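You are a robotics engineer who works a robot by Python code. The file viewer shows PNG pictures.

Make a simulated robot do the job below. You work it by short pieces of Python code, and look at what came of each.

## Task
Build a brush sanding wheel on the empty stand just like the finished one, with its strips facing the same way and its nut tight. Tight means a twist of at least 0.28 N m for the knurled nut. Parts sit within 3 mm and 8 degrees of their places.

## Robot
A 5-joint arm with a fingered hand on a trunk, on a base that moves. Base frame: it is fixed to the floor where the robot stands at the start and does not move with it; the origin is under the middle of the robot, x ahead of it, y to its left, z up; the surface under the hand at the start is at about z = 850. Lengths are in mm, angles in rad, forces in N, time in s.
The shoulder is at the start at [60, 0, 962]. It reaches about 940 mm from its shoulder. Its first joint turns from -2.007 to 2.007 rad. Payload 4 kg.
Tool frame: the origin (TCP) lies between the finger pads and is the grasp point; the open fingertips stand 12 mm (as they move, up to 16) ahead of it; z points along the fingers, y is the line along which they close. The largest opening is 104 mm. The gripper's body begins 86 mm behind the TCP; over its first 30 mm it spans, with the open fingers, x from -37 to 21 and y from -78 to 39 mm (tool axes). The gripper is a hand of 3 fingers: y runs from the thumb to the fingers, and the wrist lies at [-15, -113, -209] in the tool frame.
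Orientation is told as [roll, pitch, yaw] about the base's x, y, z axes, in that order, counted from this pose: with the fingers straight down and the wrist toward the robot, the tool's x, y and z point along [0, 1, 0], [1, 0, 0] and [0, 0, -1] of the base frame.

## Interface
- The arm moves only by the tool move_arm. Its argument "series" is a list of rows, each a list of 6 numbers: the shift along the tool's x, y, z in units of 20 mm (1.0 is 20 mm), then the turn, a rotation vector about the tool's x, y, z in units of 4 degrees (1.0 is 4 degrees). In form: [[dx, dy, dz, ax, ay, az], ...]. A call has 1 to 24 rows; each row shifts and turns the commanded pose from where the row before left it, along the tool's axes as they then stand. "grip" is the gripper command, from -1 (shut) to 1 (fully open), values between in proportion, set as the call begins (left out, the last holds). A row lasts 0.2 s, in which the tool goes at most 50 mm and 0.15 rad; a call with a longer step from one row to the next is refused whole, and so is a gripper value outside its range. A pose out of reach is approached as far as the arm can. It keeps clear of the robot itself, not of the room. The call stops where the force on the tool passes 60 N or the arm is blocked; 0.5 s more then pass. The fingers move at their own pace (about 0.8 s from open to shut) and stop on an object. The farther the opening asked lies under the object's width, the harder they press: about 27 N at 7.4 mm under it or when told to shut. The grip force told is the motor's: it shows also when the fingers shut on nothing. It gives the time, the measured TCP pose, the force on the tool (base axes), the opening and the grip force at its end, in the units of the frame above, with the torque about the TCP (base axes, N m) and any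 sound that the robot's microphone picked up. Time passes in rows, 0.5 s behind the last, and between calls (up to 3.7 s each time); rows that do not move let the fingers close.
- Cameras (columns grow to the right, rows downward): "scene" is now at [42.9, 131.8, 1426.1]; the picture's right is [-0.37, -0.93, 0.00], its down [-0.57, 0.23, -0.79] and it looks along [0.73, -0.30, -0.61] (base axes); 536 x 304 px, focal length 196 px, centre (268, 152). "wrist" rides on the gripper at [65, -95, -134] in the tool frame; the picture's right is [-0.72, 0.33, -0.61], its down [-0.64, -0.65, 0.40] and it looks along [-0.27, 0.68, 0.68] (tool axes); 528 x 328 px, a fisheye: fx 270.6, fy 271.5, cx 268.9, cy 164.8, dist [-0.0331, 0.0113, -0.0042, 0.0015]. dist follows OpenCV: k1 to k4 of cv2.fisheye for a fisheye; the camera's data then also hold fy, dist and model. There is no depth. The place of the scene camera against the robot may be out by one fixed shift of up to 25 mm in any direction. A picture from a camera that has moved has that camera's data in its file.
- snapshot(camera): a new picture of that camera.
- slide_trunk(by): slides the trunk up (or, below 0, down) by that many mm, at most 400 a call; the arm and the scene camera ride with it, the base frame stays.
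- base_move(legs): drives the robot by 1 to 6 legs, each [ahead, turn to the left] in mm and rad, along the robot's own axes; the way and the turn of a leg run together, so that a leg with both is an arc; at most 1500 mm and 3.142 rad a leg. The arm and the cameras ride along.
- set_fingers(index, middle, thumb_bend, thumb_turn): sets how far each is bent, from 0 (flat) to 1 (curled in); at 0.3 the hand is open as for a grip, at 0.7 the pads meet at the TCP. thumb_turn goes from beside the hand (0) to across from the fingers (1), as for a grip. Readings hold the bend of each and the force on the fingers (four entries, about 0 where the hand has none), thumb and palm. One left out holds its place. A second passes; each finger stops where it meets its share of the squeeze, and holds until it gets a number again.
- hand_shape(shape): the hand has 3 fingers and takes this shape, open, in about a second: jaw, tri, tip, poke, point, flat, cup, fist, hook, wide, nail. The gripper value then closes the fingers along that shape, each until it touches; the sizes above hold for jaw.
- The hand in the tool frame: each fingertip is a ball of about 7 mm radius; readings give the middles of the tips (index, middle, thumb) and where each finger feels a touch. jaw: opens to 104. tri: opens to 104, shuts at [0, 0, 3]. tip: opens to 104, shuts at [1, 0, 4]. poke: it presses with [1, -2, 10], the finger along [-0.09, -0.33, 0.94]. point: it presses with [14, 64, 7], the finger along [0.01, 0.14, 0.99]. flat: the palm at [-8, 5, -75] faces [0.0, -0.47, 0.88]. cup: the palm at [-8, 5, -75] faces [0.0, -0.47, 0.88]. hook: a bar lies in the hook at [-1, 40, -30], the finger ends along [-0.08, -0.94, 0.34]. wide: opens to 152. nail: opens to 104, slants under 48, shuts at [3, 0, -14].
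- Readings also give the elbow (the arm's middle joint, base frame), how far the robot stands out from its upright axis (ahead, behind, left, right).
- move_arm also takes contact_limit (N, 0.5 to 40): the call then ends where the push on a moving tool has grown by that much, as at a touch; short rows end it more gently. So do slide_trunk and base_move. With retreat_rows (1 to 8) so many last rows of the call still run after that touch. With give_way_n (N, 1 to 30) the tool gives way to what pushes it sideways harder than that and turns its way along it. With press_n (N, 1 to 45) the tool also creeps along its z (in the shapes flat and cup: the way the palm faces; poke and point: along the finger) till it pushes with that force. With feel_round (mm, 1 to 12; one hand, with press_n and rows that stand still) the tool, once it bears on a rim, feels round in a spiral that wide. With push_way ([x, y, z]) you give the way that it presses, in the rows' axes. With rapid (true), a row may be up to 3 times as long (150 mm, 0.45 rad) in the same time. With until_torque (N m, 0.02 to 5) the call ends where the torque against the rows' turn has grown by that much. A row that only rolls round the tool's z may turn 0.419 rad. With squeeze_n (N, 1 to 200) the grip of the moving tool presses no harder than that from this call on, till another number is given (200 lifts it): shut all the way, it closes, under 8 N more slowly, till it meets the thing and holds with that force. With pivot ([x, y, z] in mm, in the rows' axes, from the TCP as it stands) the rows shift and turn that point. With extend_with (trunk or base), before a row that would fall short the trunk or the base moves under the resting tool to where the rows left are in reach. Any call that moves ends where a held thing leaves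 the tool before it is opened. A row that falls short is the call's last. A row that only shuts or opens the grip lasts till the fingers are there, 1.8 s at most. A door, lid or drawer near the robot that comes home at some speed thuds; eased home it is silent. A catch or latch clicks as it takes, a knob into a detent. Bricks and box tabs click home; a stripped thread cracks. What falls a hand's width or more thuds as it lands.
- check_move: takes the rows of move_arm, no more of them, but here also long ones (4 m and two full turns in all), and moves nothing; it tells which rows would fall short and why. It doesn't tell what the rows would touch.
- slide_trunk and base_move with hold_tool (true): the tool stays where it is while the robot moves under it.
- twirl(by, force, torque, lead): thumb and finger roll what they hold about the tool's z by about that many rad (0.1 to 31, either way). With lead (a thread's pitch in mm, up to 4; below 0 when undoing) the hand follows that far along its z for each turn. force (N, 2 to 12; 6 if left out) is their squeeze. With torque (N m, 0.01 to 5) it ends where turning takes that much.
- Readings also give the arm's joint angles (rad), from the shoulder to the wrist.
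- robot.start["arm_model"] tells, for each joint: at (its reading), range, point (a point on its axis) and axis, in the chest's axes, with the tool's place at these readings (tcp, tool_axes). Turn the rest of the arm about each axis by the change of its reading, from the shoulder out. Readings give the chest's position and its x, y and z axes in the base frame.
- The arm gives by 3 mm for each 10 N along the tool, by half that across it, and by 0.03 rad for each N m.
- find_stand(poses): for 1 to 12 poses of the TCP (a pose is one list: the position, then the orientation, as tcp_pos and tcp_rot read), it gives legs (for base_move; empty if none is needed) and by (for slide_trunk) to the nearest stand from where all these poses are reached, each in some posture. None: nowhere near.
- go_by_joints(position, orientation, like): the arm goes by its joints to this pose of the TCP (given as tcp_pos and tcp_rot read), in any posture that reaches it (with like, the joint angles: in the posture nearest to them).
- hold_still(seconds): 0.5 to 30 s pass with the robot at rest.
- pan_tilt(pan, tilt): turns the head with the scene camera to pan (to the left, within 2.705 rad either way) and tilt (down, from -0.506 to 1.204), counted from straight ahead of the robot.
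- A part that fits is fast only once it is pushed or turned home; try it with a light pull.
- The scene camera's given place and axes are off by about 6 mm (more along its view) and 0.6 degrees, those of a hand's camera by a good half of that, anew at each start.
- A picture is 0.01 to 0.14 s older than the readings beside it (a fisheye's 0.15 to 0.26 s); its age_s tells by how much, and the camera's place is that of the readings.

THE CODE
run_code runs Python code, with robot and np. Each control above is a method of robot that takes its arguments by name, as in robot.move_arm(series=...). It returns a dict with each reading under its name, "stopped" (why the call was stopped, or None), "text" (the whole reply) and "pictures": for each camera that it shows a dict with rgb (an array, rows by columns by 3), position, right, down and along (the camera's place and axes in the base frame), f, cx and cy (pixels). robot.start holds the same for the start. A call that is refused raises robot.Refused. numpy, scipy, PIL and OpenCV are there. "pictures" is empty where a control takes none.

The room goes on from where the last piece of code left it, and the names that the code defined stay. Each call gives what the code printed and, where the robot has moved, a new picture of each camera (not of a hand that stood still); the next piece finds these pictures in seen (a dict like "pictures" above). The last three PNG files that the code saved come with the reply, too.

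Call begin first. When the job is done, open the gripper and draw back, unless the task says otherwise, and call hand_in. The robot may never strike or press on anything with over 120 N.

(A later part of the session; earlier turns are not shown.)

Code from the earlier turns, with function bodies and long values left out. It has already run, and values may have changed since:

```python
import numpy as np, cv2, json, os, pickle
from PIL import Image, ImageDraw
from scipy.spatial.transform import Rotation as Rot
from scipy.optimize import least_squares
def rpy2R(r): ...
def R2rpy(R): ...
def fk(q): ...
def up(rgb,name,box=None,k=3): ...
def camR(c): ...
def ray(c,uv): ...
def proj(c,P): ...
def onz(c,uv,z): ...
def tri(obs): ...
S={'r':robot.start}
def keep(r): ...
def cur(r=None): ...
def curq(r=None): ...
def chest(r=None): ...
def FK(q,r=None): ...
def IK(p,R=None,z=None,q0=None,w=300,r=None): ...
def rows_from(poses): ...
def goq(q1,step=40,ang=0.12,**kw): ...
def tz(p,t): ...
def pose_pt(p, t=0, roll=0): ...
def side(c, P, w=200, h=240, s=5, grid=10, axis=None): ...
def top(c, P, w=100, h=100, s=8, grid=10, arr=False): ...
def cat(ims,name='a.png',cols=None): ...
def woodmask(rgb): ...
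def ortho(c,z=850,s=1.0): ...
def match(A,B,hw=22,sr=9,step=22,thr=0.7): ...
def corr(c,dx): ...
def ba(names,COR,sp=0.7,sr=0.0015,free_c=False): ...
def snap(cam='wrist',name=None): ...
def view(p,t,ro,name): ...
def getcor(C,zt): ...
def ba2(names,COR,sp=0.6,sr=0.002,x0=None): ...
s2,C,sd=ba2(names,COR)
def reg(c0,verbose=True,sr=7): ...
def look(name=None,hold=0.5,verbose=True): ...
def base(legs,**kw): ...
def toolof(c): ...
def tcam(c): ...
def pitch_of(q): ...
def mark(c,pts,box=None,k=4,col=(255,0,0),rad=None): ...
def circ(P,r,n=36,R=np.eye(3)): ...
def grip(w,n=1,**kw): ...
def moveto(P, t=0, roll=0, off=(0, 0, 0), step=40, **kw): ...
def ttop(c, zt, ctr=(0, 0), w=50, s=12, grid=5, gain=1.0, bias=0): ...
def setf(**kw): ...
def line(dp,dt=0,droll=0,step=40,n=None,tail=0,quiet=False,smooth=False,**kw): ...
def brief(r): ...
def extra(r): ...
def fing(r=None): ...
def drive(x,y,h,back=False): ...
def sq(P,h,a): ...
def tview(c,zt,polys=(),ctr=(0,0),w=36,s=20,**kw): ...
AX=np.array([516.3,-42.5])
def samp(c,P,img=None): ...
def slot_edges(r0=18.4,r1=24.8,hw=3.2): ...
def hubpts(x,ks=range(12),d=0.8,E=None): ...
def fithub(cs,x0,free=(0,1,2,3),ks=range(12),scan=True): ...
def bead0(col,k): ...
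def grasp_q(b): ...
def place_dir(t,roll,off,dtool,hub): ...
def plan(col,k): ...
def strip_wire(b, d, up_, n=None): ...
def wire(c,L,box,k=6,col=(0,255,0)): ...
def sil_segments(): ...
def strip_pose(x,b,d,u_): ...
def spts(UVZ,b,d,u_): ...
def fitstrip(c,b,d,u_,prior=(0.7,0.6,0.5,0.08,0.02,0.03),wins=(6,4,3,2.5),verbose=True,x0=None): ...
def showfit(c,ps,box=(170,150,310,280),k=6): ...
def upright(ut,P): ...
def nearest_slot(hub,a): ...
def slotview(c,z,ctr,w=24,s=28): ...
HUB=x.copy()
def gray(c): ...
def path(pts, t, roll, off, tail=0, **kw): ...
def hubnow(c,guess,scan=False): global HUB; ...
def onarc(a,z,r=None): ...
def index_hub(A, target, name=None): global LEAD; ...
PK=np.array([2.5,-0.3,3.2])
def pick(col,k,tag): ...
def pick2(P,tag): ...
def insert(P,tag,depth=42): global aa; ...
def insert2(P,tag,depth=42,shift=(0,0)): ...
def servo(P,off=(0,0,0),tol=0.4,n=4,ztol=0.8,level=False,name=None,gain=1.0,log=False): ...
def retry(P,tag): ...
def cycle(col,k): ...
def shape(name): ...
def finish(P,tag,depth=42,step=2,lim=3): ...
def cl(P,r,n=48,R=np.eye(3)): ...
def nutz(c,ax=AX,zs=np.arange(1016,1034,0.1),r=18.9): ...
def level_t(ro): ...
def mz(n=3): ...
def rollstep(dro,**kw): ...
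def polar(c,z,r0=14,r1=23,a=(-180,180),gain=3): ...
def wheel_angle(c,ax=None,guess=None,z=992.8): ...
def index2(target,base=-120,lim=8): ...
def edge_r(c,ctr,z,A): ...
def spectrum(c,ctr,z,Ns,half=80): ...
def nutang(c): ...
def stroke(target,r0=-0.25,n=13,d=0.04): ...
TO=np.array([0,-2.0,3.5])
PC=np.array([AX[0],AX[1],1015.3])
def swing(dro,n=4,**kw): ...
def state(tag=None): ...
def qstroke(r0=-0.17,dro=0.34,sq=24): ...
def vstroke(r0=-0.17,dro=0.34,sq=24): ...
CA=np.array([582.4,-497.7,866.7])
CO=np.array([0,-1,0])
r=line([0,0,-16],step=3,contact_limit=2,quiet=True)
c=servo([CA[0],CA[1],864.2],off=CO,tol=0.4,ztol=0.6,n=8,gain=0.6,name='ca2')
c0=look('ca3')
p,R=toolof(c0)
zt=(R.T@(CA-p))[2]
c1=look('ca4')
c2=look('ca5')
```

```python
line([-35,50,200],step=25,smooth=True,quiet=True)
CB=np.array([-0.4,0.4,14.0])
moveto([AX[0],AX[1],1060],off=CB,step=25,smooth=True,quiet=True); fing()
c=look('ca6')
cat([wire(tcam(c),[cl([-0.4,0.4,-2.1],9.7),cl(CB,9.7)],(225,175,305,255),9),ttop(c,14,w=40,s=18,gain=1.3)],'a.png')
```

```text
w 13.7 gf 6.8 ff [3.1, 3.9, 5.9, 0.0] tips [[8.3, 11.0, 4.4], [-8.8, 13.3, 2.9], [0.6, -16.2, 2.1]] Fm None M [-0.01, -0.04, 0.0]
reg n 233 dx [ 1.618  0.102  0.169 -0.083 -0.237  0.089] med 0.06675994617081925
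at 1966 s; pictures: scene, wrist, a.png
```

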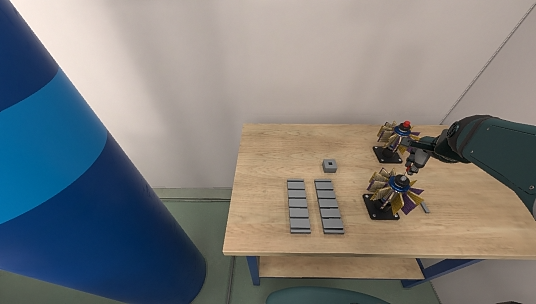

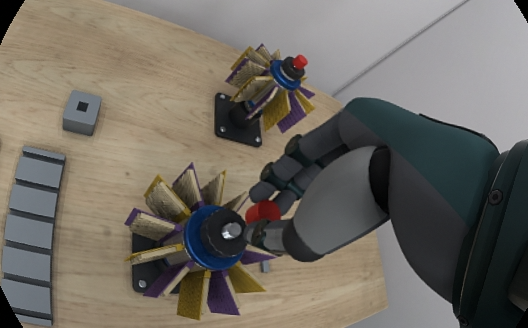

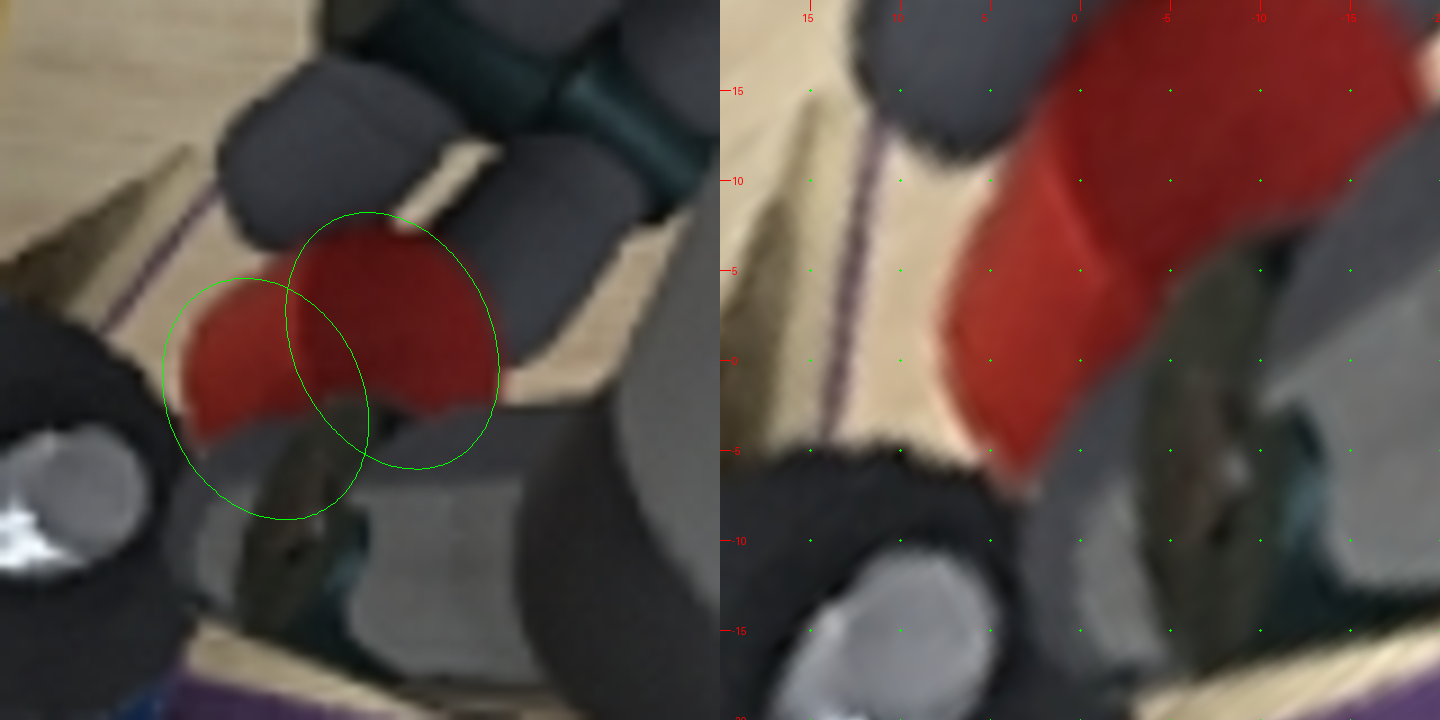

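```python
from scipy.spatial import ConvexHull
def redcontour(c,box,k=8):
    a=np.asarray(c['rgb']).astype(np.float32)[box[1]:box[3],box[0]:box[2]]
    a=cv2.resize(a,None,fx=k,fy=k,interpolation=cv2.INTER_CUBIC); red=a[...,0]-a[...,1]*1.15
    thr=0.5*np.percentile(red[red>25],60); m=(red>thr).astype(np.uint8)
    cs,_=cv2.findContours(m,cv2.RETR_EXTERNAL,cv2.CHAIN_APPROX_NONE); P=max(cs,key=len)[:,0,:].astype(float)
    return (P[::4]+0.5)/k+np.array(box[:2])
def cyl_pts(x,r,h,dn):
    Rr=Rot.from_rotvec([x[3],x[4],0]).as_matrix(); o=np.array(x[:3]); z=np.array([0,0,dn*h/2])
    return np.vstack([circ(o+Rr@(-z),r,72,Rr),circ(o+Rr@z,r,72,Rr)])
def sil_res(c,P,x,r,h,dn=1):
    H=ConvexHull(proj(c,cyl_pts(x,r,h,dn))); return (P@H.equations[:,:2].T+H.equations[:,2]).max(1)
obs=[]
for k in('ca0','ca1'):
    u=proj(C[k],np.array([[582.4,-497.7,858]]))[0].astype(int); obs.append((C[k],redcontour(C[k],(u[0]-30,u[1]-30,u[0]+30,u[1]+30))))
s=least_squares(lambda v:np.concatenate([sil_res(c_,P,[v[0],v[1],850.6+v[3]/2,0,0],v[2],v[3]) for c_,P in obs]),[582.4,-497.7,9.7,16],loss='soft_l1',f_scale=0.3); print(s.x,np.std(s.fun)); CR_,CH_=s.x[2:]
def fitcap(c,x0,sig=(1.5,1.5,0.7,0.06,0.06)):
    P=redcontour(c,(235,190,295,235)); t=tcam(c); x0=np.array(x0,float)
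    Pk=P[P[:,1]<216.5+np.clip((254-P[:,0])*0.8,0,6)]
    s=least_squares(lambda x:np.r_[sil_res(t,Pk,x,CR_,CH_)/0.25/2,(x-x0)/np.array(sig)],x0,loss='soft_l1'); x=s.x
    ax=Rot.from_rotvec([x[3],x[4],0]).as_matrix()[:,2]
    print('cap centre',x[:3],'tilt',np.degrees(x[3:]),'rms',np.std(s.fun[:-5])*0.5,'bottom',x[:3]+ax*CH_/2)
    pts=cyl_pts(x,CR_,CH_,1); im=wire(t,[pts[:72],pts[72:]],(225,175,305,255),9); dr=ImageDraw.Draw(im)
    for u in (Pk-[225,175])*9: dr.ellipse([u[0]-1,u[1]-1,u[0]+1,u[1]+1],fill=(255,255,0))
    return x,x[:3]+ax*CH_/2,im
x1,b1,im1=fitcap(C['ca3'],[-0.3,0,5.9,0,0],sig=(1.5,1.5,0.2,0.01,0.01))
x2,b2,im2=fitcap(c,[-0.3,-1,5.6,0,0])
cat([im1,im2],'a.png')
```

```text
[ 582.578 -499.456    9.424   13.656] 0.4581565613232546
cap centre [-1.116  1.132  5.866] tilt [ 0.393 -1.94 ] rms 0.23989841681929983 bottom [-1.347  1.085 12.69 ]
cap centre [ 0.096 -1.736  2.508] tilt [-3.437 -2.044] rms 0.1637157611846976 bottom [-0.148 -1.327  9.319]
at 1966 s; pictures: a.png
```

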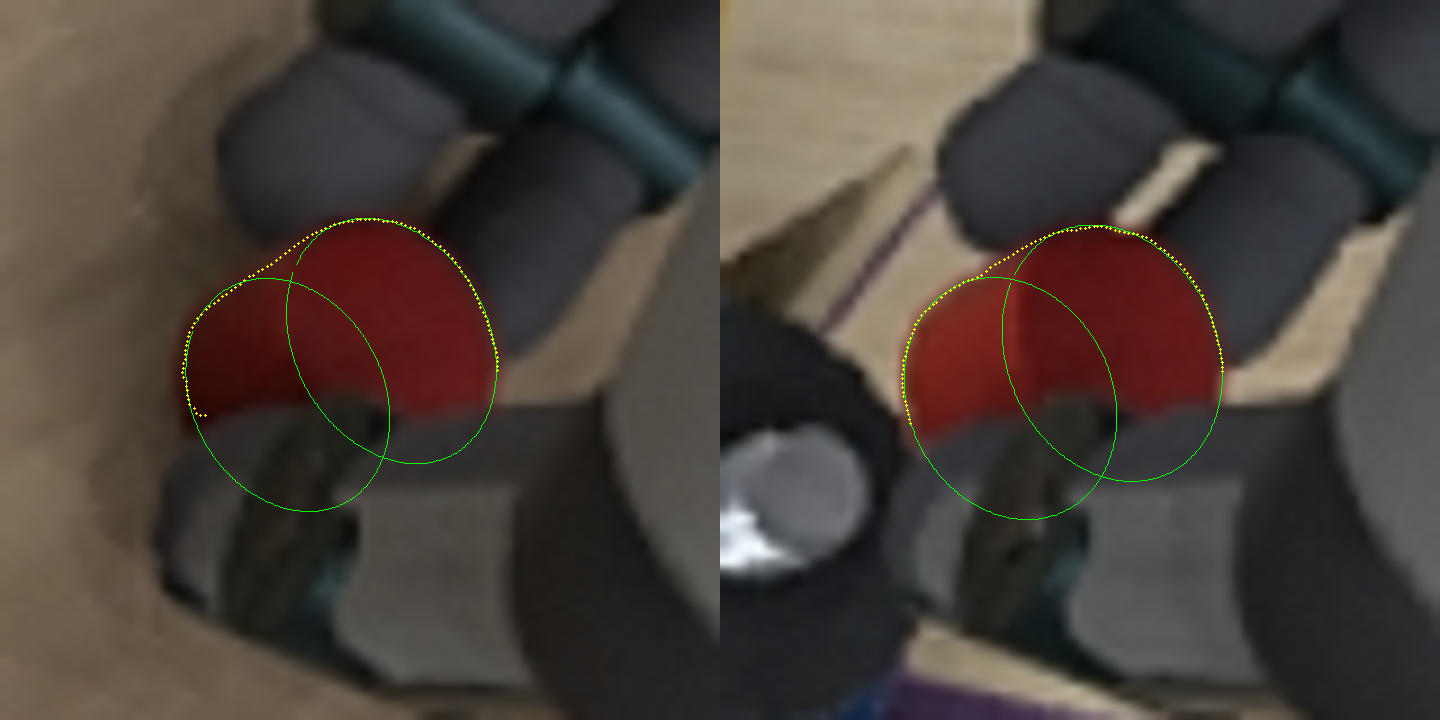

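```python
CB=np.array([-0.8,-0.7,13.5])
moveto([AX[0],AX[1],1040],off=CB,step=8,smooth=True,quiet=True)
c0=servo([AX[0],AX[1],1036],off=CB,tol=0.3,ztol=1,n=10,gain=0.6,name='ca7')
r=line([0,0,-12],step=0.75,contact_limit=2.5,quiet=True)
c=look('ca8'); p,R=toolof(c); print(p+R@CB); fing()
cat([wire(k,[cl([AX[0],AX[1],1032.7],6),cl(toolof(k)[0]+toolof(k)[1]@CB,9.6)],(215,175,305,265),8) for k in (c0,c)],'a.png')
```

```text
servo err [ 0.001 -0.088 -0.166] it 1 nreg 212 rpy [ 0.002  0.004 -0.471]
t 1971.5 pos [517.5, -41.2, 1043.6] rot [0.002, 0.002, -0.472] F [-0.9, 0.6, -0.9] M [0.02, 0.0, 0.02] w 12.0 gf 6.8 stop stopped in row 10: the force on the tool changed by as much as was ask
reg n 213 dx [ 0.165 -0.146 -0.69  -0.094 -0.322  0.013] med 0.06067198916770167
[ 515.59   -42.262 1030.577]
w 12.0 gf 6.8 ff [3.4, 3.6, 6.4, 0.1] tips [[8.3, 11.0, 4.4], [-9.2, 13.2, 3.1], [-0.5, -15.4, 3.0]] Fm [-0.32, 0.97, -0.82] M [0.01, 0.0, 0.03]
at 1972 s; pictures: scene, wrist, a.png
```

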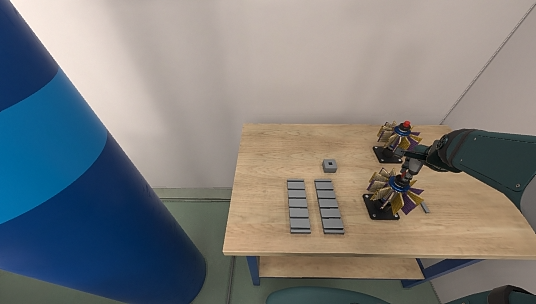

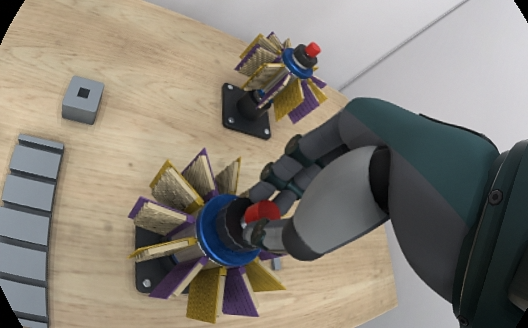

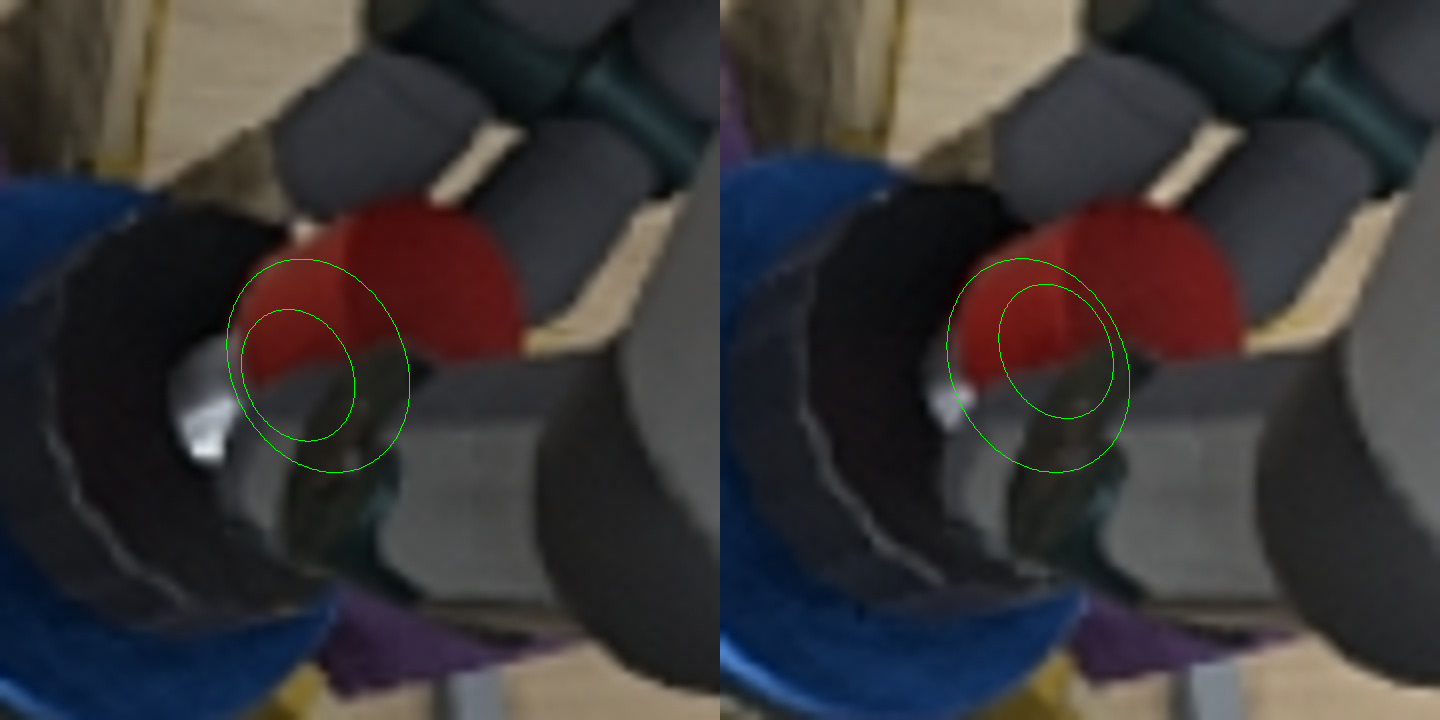

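```python
c0=c
r=keep(robot.move_arm(series=[[0]*6]*10,press_n=3)); brief(r); extra(r)
c=look('ca9'); p,R=toolof(c); print(p+R@CB); fing(); print(S['r'].get('touch'))
cat([wire(k,[cl([AX[0],AX[1],1032.7],6),cl([AX[0],AX[1],1022.4],19.2),cl(toolof(k)[0]+toolof(k)[1]@CB,9.6)],(215,175,305,265),8) for k in (c0,c)],'a.png')
```

```text
t 1974.1 pos [517.3, -40.9, 1036.8] rot [0.002, 0.001, -0.472] F [-0.3, 0.7, 3.0] M [0.02, -0.02, -0.02] w 13.1 gf 6.9 stop 
reg n 202 dx [ 1.206 -0.511 -0.022 -0.111 -0.16   0.117] med 0.05752318666762335
[ 515.285  -42.422 1024.09 ]
w 13.1 gf 6.9 ff [4.5, 4.6, 6.8, 0.0] tips [[8.3, 11.0, 4.4], [-8.5, 13.8, 4.9], [-0.5, -15.4, 3.0]] Fm [-0.29, 0.02, 2.93] M [0.02, 0.0, 0.0]
[[5.7, 6.4, 4.1], [-6.4, 9.4, 4.1], [-1.3, -10.2, 2.9]]
at 1975 s; pictures: scene, wrist, a.png
```

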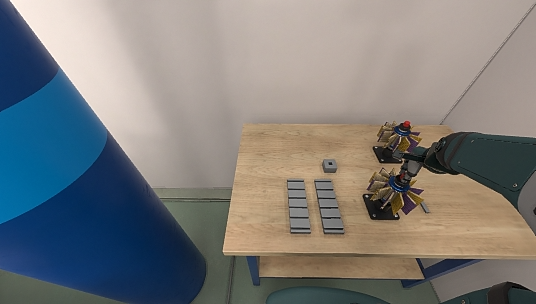

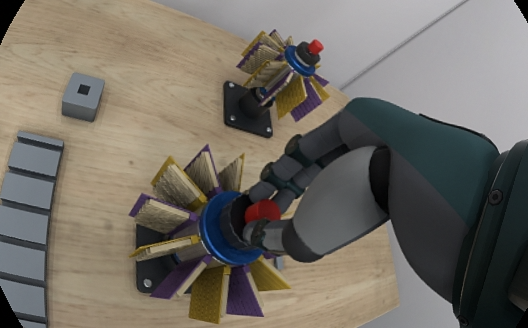

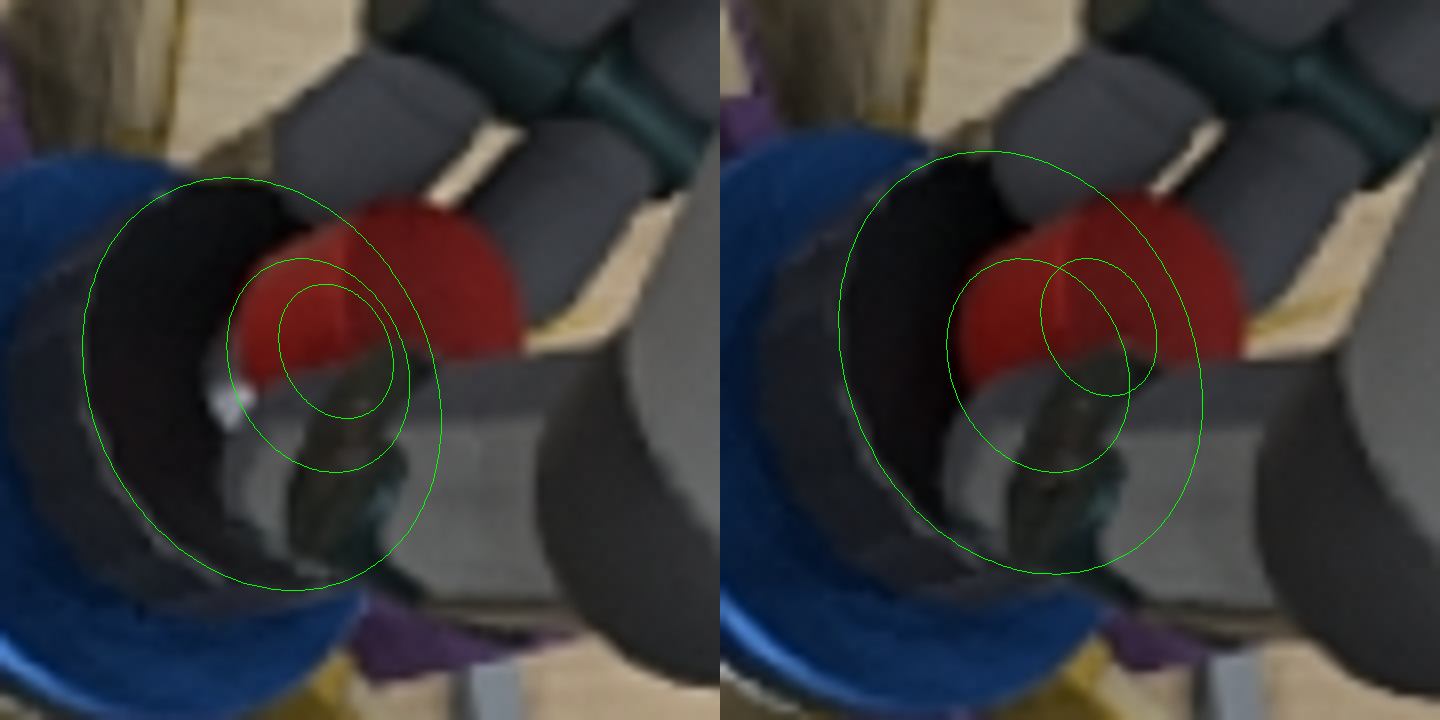

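```python
grip(32,n=3); keep(robot.hold_still(seconds=0.5))
r=line([0,0,40],step=8,contact_limit=3,quiet=True)
c0=look('cb0')
moveto([AX[0]+25,AX[1]-70,1075],step=20,smooth=True,quiet=True); c1=look('cb1')
moveto([AX[0]-45,AX[1]-40,1075],step=20,smooth=True,quiet=True); c2=look('cb2')
ims=[]
for k in (c0,c1,c2):
    u=proj(k,np.array([[AX[0],AX[1],1028]]))[0].astype(int)
    ims.append(wire(k,[cl([AX[0],AX[1],1040.5],9.6),cl([AX[0],AX[1],1022.4],19.2)],(u[0]-40,u[1]-40,u[0]+40,u[1]+40),7.5))
cat(ims,'a.png')
```

```text
> heard: snap
reg n 224 dx [ 0.541  0.225  0.707 -0.042 -0.225  0.034] med 0.06525173037105603
reg n 223 dx [ 0.868 -0.027  0.473  0.035 -0.147  0.038] med 0.06886346973502454
reg n 201 dx [ 0.071 -0.185 -0.494 -0.129 -0.186  0.103] med 0.10209247379989962
at 1984 s; pictures: scene, wrist, a.png
```

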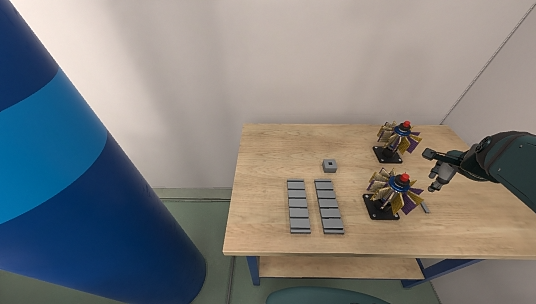

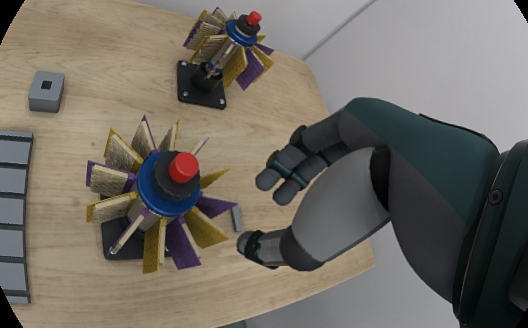

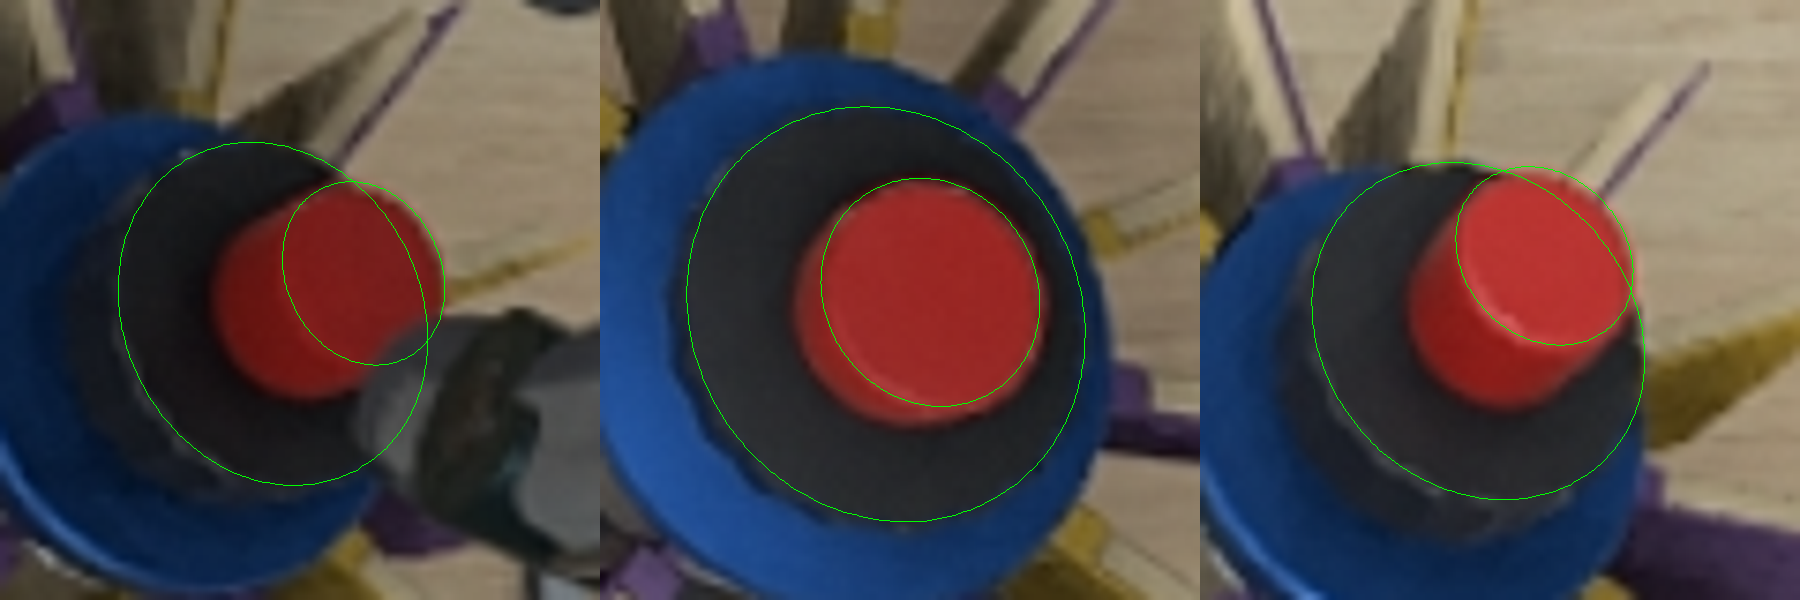

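```python
shape('poke')
moveto([AX[0],AX[1],1065],off=PK,step=15,smooth=True,quiet=True)
line([0,0,-10],step=4,contact_limit=2,quiet=True)
c=servo([AX[0],AX[1],1053],off=PK,tol=0.6,ztol=1.5,n=5,gain=0.7)
r=line([0,0,-8],step=1,contact_limit=2,quiet=True)
c=look(verbose=False); p,R=toolof(c); print('touch at',p+R@PK,S['r']['mean force'])
r=keep(robot.move_arm(series=[[0]*6]*10,press_n=10,push_way=[0,0,1])); brief(r); extra(r)
c=look('cb3',verbose=False); extra(S['r']); p,R=toolof(c); print('pressed',p+R@np.array(S['r']['fingertips'][0]),S['r']['mean force'],S['r'].get('touch'))
line([0,0,30],step=6,quiet=True)
moveto([AX[0]-45,AX[1]-40,1075],step=20,smooth=True,quiet=True); c2=look('cb4')
ims=[]
for k in (c,C['cb2'],c2):
    u=proj(k,np.array([[AX[0],AX[1],1028]]))[0].astype(int)
    ims.append(wire(k,[cl([AX[0],AX[1],1040.5],9.6),cl([AX[0],AX[1],1022.4],19.2)],(u[0]-40,u[1]-40,u[0]+40,u[1]+40),7.5))
cat(ims,'a.png')
```

```text
servo err [-0.014 -0.052  0.169] it 1 nreg 204 rpy [ 0.001 -0.001 -0.476]
t 1994.3 pos [516.5, -45.0, 1051.5] rot [0.002, -0.002, -0.476] F [-0.6, 0.6, 0.3] M [0.0, -0.02, -0.01] w 0.2 gf 0.0 stop stopped in row 8: the force on the tool changed by as much as was aske
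touch at [ 516.77   -42.838 1047.553] [0.18, 0.11, 0.92]
t 1997.3 pos [516.1, -44.0, 1050.3] rot [0.001, -0.01, -0.478] F [1.1, -0.8, 8.7] M [0.0, -0.06, 0.02] w 0.2 gf 0.1 stop 
pressed [ 517.585  -43.472 1047.597] [-0.22, 0.02, 9.32] [[4.9, 4.2, 10.8], None, None]
reg n 207 dx [-0.165  0.158 -0.979  0.012 -0.293  0.082] med 0.10500544151994971
at 2001 s; pictures: scene, wrist, a.png
```

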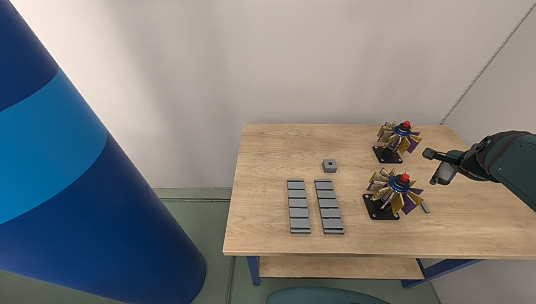

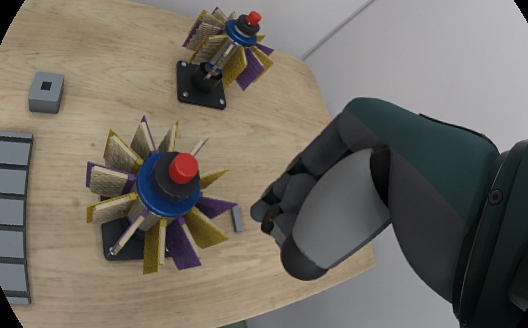

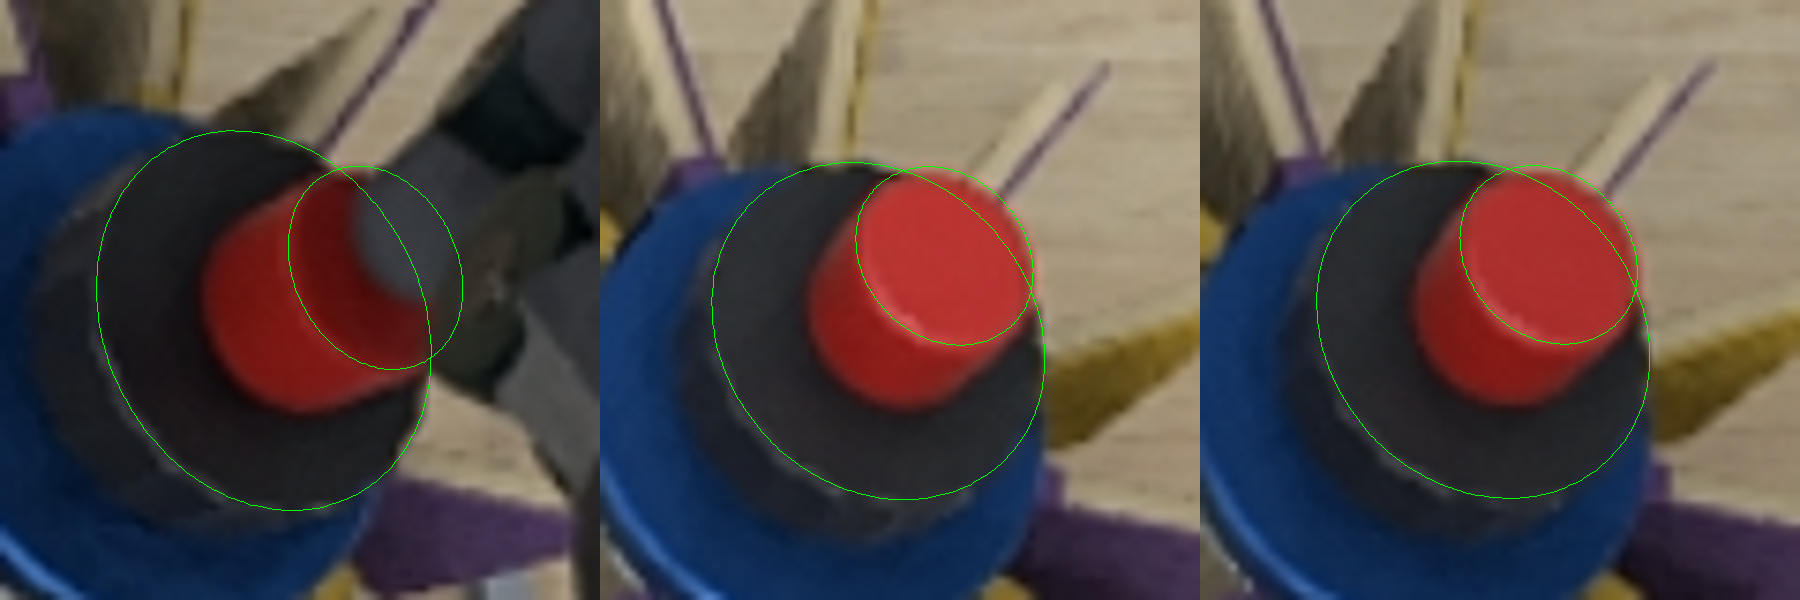

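```python
S['w']=np.radians(-6.5)
def nudge(target,base=-120):
    c=look(verbose=False); w=wheel_angle(c,guess=S['w'])[0]; print('start %.1f'%np.degrees(w)); A=w+np.radians(base); a0=A-np.radians(15.0)
    moveto(onarc(a0,1075),0,0,off=PK,step=15,smooth=True,quiet=True)
    moveto(onarc(a0,1012),0,0,off=PK,step=12,smooth=True,quiet=True)
    c=servo(onarc(a0,1008),off=PK,tol=1.0,ztol=2,n=2)
    r=line([0,0,-21],step=5,contact_limit=2.5,quiet=True)
    if r['stopped']: return
    for it in range(9):
        c=look(verbose=False); p,R=toolof(c); f=p+R@PK; af=np.arctan2(f[1]-HUB[1],f[0]-HUB[0]); F=np.array(S['r']['mean force'])
        w=wheel_angle(c,guess=w)[0]; print(' wheel %.1f finger %.1f'%(np.degrees(w),np.degrees(af)),'F',F)
        if w>target or np.hypot(*F[:2])>1.3: break
        a1=af+np.radians(6 if it==0 else 1.5)
        r=path([f]+[onarc(a,987) for a in np.linspace(af,a1,4 if it==0 else 2)[1:]],0,0,PK,tail=1,contact_limit=3)
        if r['stopped']: break
    c=look(verbose=False); p,R=toolof(c); f=p+R@PK; af=np.arctan2(f[1]-HUB[1],f[0]-HUB[0]); b=af-np.radians(4.5)
    path([f,onarc(b,987),onarc(b,997),onarc(b,1020),onarc(b,1050),onarc(b,1075)],0,0,PK)
    c=look('ix2',verbose=False); S['w']=wheel_angle(c,guess=w)[0]; print('wheel now %.1f'%np.degrees(S['w']),'nut',nutang(c))
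    top(c,[AX[0],AX[1],992.8],170,170,4.5).save('a.png')
print(nutang(C['cb4']))
nudge(np.radians(-1.5))
```

```text
(np.float64(3.269202924221639), np.float64(0.17851472452050784))
start -7.1
servo err [ 0.256 -0.022 -0.161] it 1 nreg 109 rpy [-0.     0.001 -0.613]
 wheel -7.2 finger -142.4 F [ 0.03 -0.46 -0.19]
 wheel -7.1 finger -135.8 F [-0.1  -0.42  0.15]
 wheel -7.2 finger -135.1 F [-0.07  0.21  0.11]
 wheel -4.2 finger -133.5 F [-1.48  0.41  0.3 ]
wheel now -4.0 nut (np.float64(5.409268211017523), np.float64(0.1227795808432909))
at 2014 s; pictures: scene, wrist, a.png
```

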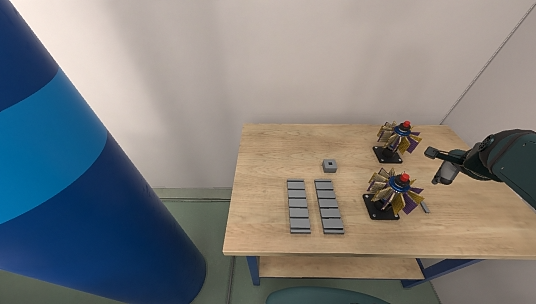

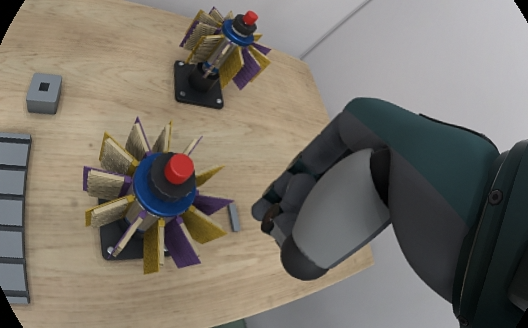

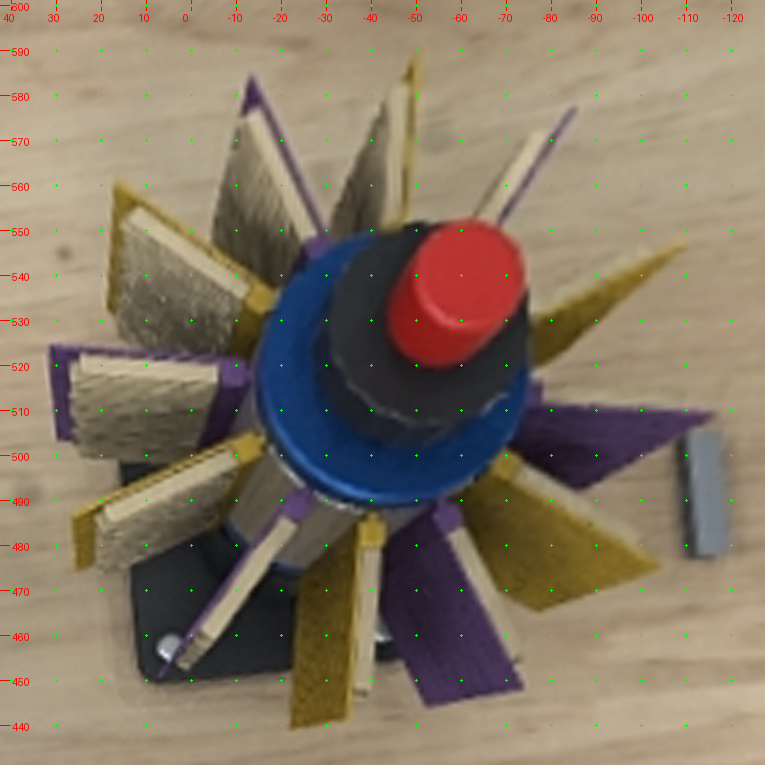

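```python
RX=np.array([789.5,-147.])
moveto([AX[0]-10,AX[1]-45,1095],step=20,smooth=True,quiet=True); cm=look('cm')
p,R=toolof(cm); rel=cm['position']-np.r_[AX[:2],0]
moveto([RX[0]-10,RX[1]-45,1095],step=30,smooth=True,quiet=True)
cr=look('cr'); print(rel,cr['position']-np.r_[RX,0])
print('mine',np.degrees(wheel_angle(cm,guess=0)[0]),'ref',np.degrees(wheel_angle(cr,ax=RX,guess=0)[0]),nutz(cm),nutz(cr,ax=RX))
cat([top(cm,[AX[0],AX[1],992.8],170,170,4.5),top(cr,[RX[0],RX[1],992.8],170,170,4.5)],'a.png')
ims=[]
for k,ax in ((cm,AX),(cr,RX)):
    u=proj(k,np.array([[ax[0],ax[1],1020]]))[0].astype(int)
    ims.append(wire(k,[cl([ax[0],ax[1],1040.5],9.6),cl([ax[0],ax[1],1022.4],19.2),cl([ax[0],ax[1],1001.9],29)],(u[0]-45,u[1]-45,u[0]+45,u[1]+45),8))
cat(ims,'b.png')
```

```text
reg n 243 dx [ 1.291 -0.49  -0.533 -0.016 -0.065  0.086] med 0.07631950838454316
reg n 156 dx [ 0.942 -1.096 -0.941  0.08  -0.045  0.015] med 0.0628689407076024
[ -57.459   62.584 1228.81 ] [ -65.766   58.595 1228.036]
mine -3.895058957802811 ref 7.087398636714981 (np.float64(1023.1000000000016), np.float64(0.4019941660310825)) (np.float64(1023.3000000000017), np.float64(0.37920564056091194))
at 2020 s; pictures: scene, wrist, a.png, b.png
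```

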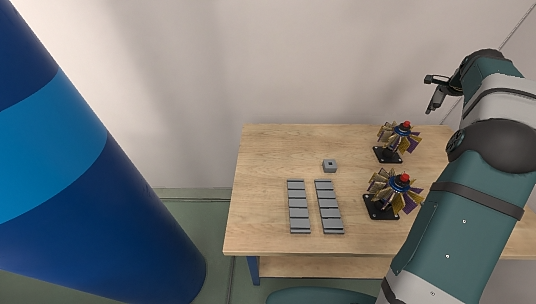

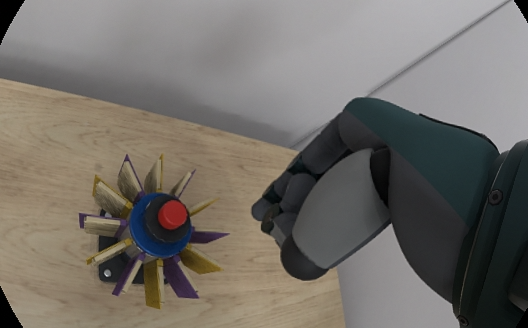

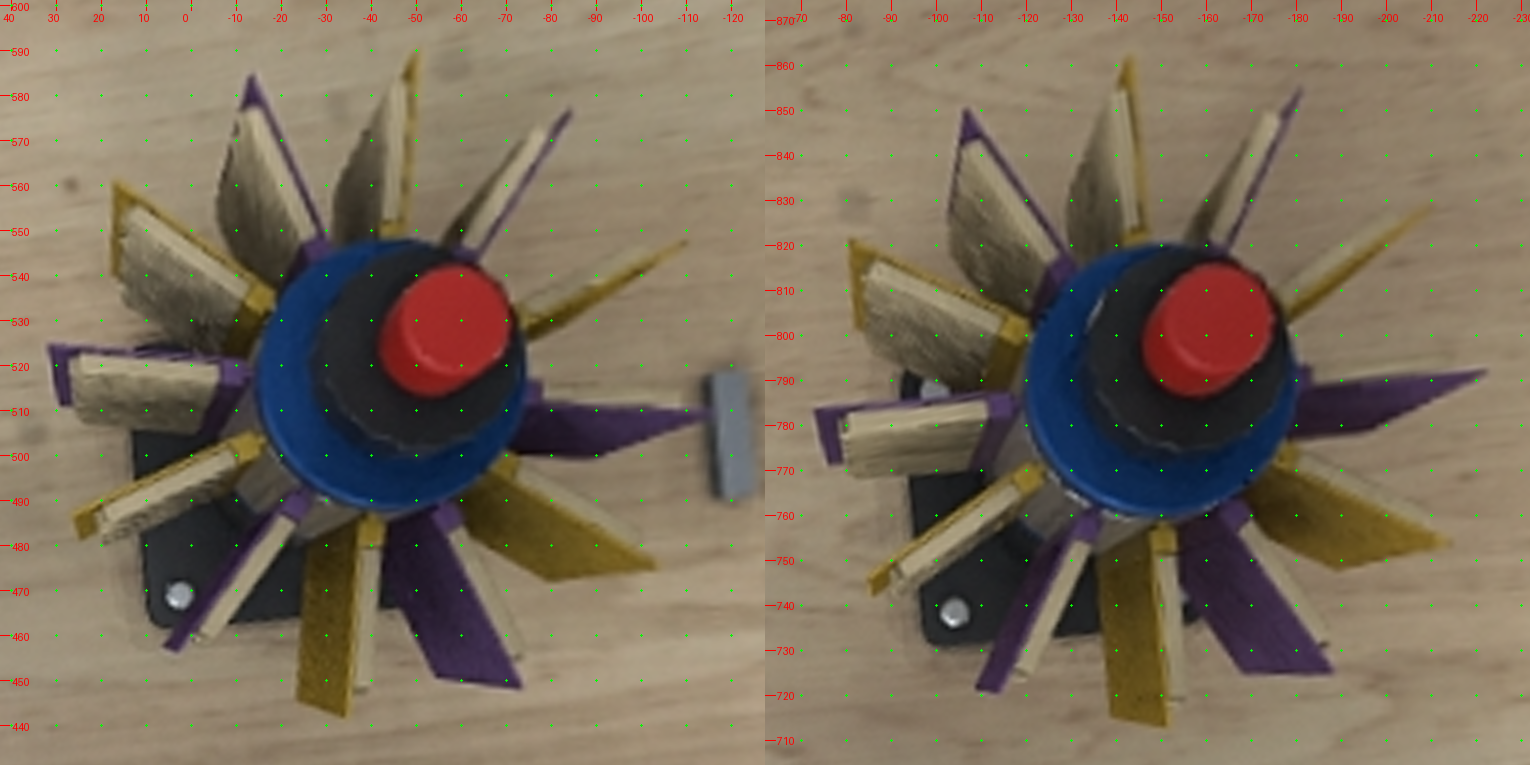

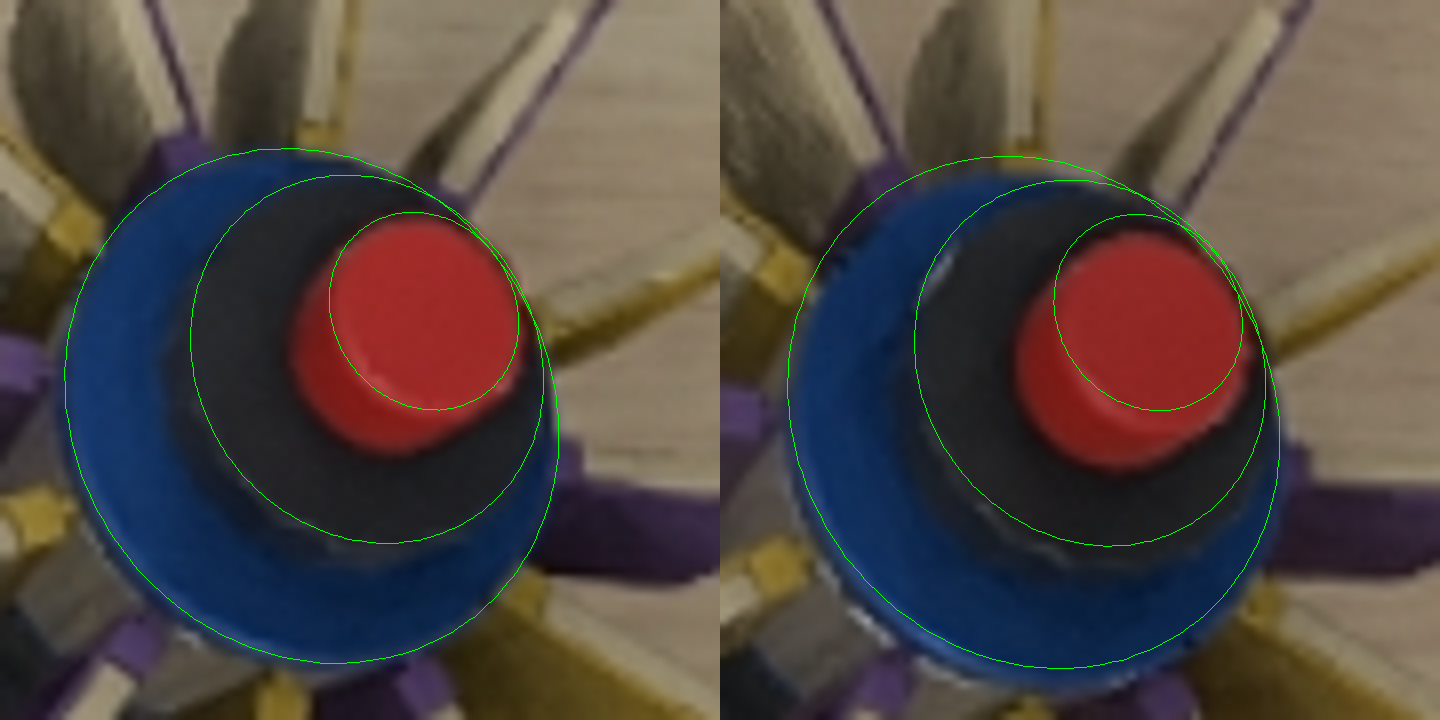

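```python
moveto([AX[0]-10,AX[1]-45,1095],step=30,smooth=True,quiet=True)
def nudge2(target,base=-120):
    c=look(verbose=False); w=wheel_angle(c,guess=S['w'])[0]; print('start %.1f'%np.degrees(w),nutang(c)); A=w+np.radians(base); a0=A-np.radians(15.0)
    moveto(onarc(a0,1075),0,0,off=PK,step=15,smooth=True,quiet=True)
    moveto(onarc(a0,1012),0,0,off=PK,step=12,smooth=True,quiet=True)
    c=servo(onarc(a0,1008),off=PK,tol=1.0,ztol=2,n=2)
    r=line([0,0,-22],step=5,contact_limit=2.5,quiet=True)
    if r['stopped']: return
    for it in range(10):
        c=look(verbose=False); p,R=toolof(c); f=p+R@PK; af=np.arctan2(f[1]-HUB[1],f[0]-HUB[0]); F=np.array(S['r']['mean force'])
        w=wheel_angle(c,guess=w)[0]; print(' wheel %.1f finger %.1f lead %.1f'%(np.degrees(w),np.degrees(af),np.degrees(w-af)+base),'z %.1f r %.1f'%(f[2],np.hypot(*(f[:2]-AX[:2]))),'F',F)
        if w>target or np.hypot(*F[:2])>7.5: break
        a1=af+np.radians(6 if it==0 else 2.2)
        r=path([f]+[onarc(a,986) for a in np.linspace(af,a1,4 if it==0 else 2)[1:]],0,0,PK,tail=1,contact_limit=6)
        if r['stopped']: break
    c=look('ix3',verbose=False); p,R=toolof(c); f=p+R@PK; af=np.arctan2(f[1]-HUB[1],f[0]-HUB[0]); b=af-np.radians(9)
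    path([f,onarc(af-np.radians(3),986),onarc(af-np.radians(6),986),onarc(b,987),onarc(b,997),onarc(b,1020),onarc(b,1050),onarc(b,1075)],0,0,PK)
    moveto([AX[0]-10,AX[1]-45,1095],step=20,smooth=True,quiet=True)
    c2=look('ix4',verbose=False); S['w']=wheel_angle(c2,guess=w)[0]; print('wheel now %.1f'%np.degrees(S['w']),'nut',nutang(c2))
    cat([top(k,[AX[0],AX[1],992.8],170,170,4.5) for k in (c,c2)],'a.png')
print(nutang(C['cm']))
nudge2(np.radians(2.0))
```

```text
(np.float64(7.701471498525439), np.float64(0.09791785532119254))
start -4.0 (np.float64(8.520345088056608), np.float64(0.1183623014306836))
servo err [-0.387  0.425 -0.293] it 1 nreg 114 rpy [ 0.002  0.005 -0.618]
 wheel -4.3 finger -138.4 lead 14.2 z 985.8 r 59.8 F [ 0.49 -0.04  0.2 ]
 wheel -4.0 finger -132.9 lead 8.8 z 986.1 r 60.4 F [-0.44  0.42  0.31]
 wheel -2.4 finger -130.9 lead 8.5 z 986.3 r 60.4 F [-1.07  0.63  1.02]
 wheel -1.4 finger -128.7 lead 7.4 z 985.7 r 60.1 F [-2.57  1.56  1.33]
 wheel -0.8 finger -127.6 lead 6.8 z 986.5 r 60.0 F [-4.58  2.08  0.84]
 wheel 0.1 finger -126.4 lead 6.5 z 986.3 r 60.3 F [-5.19  4.25  4.02]
 wheel 4.9 finger -123.2 lead 8.1 z 986.0 r 60.6 F [-4.6   3.69  1.47]
wheel now 4.1 nut (np.float64(-5.321672583203412), np.float64(0.10962950170433493))
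at 2044 s; pictures: scene, wrist, a.png
```

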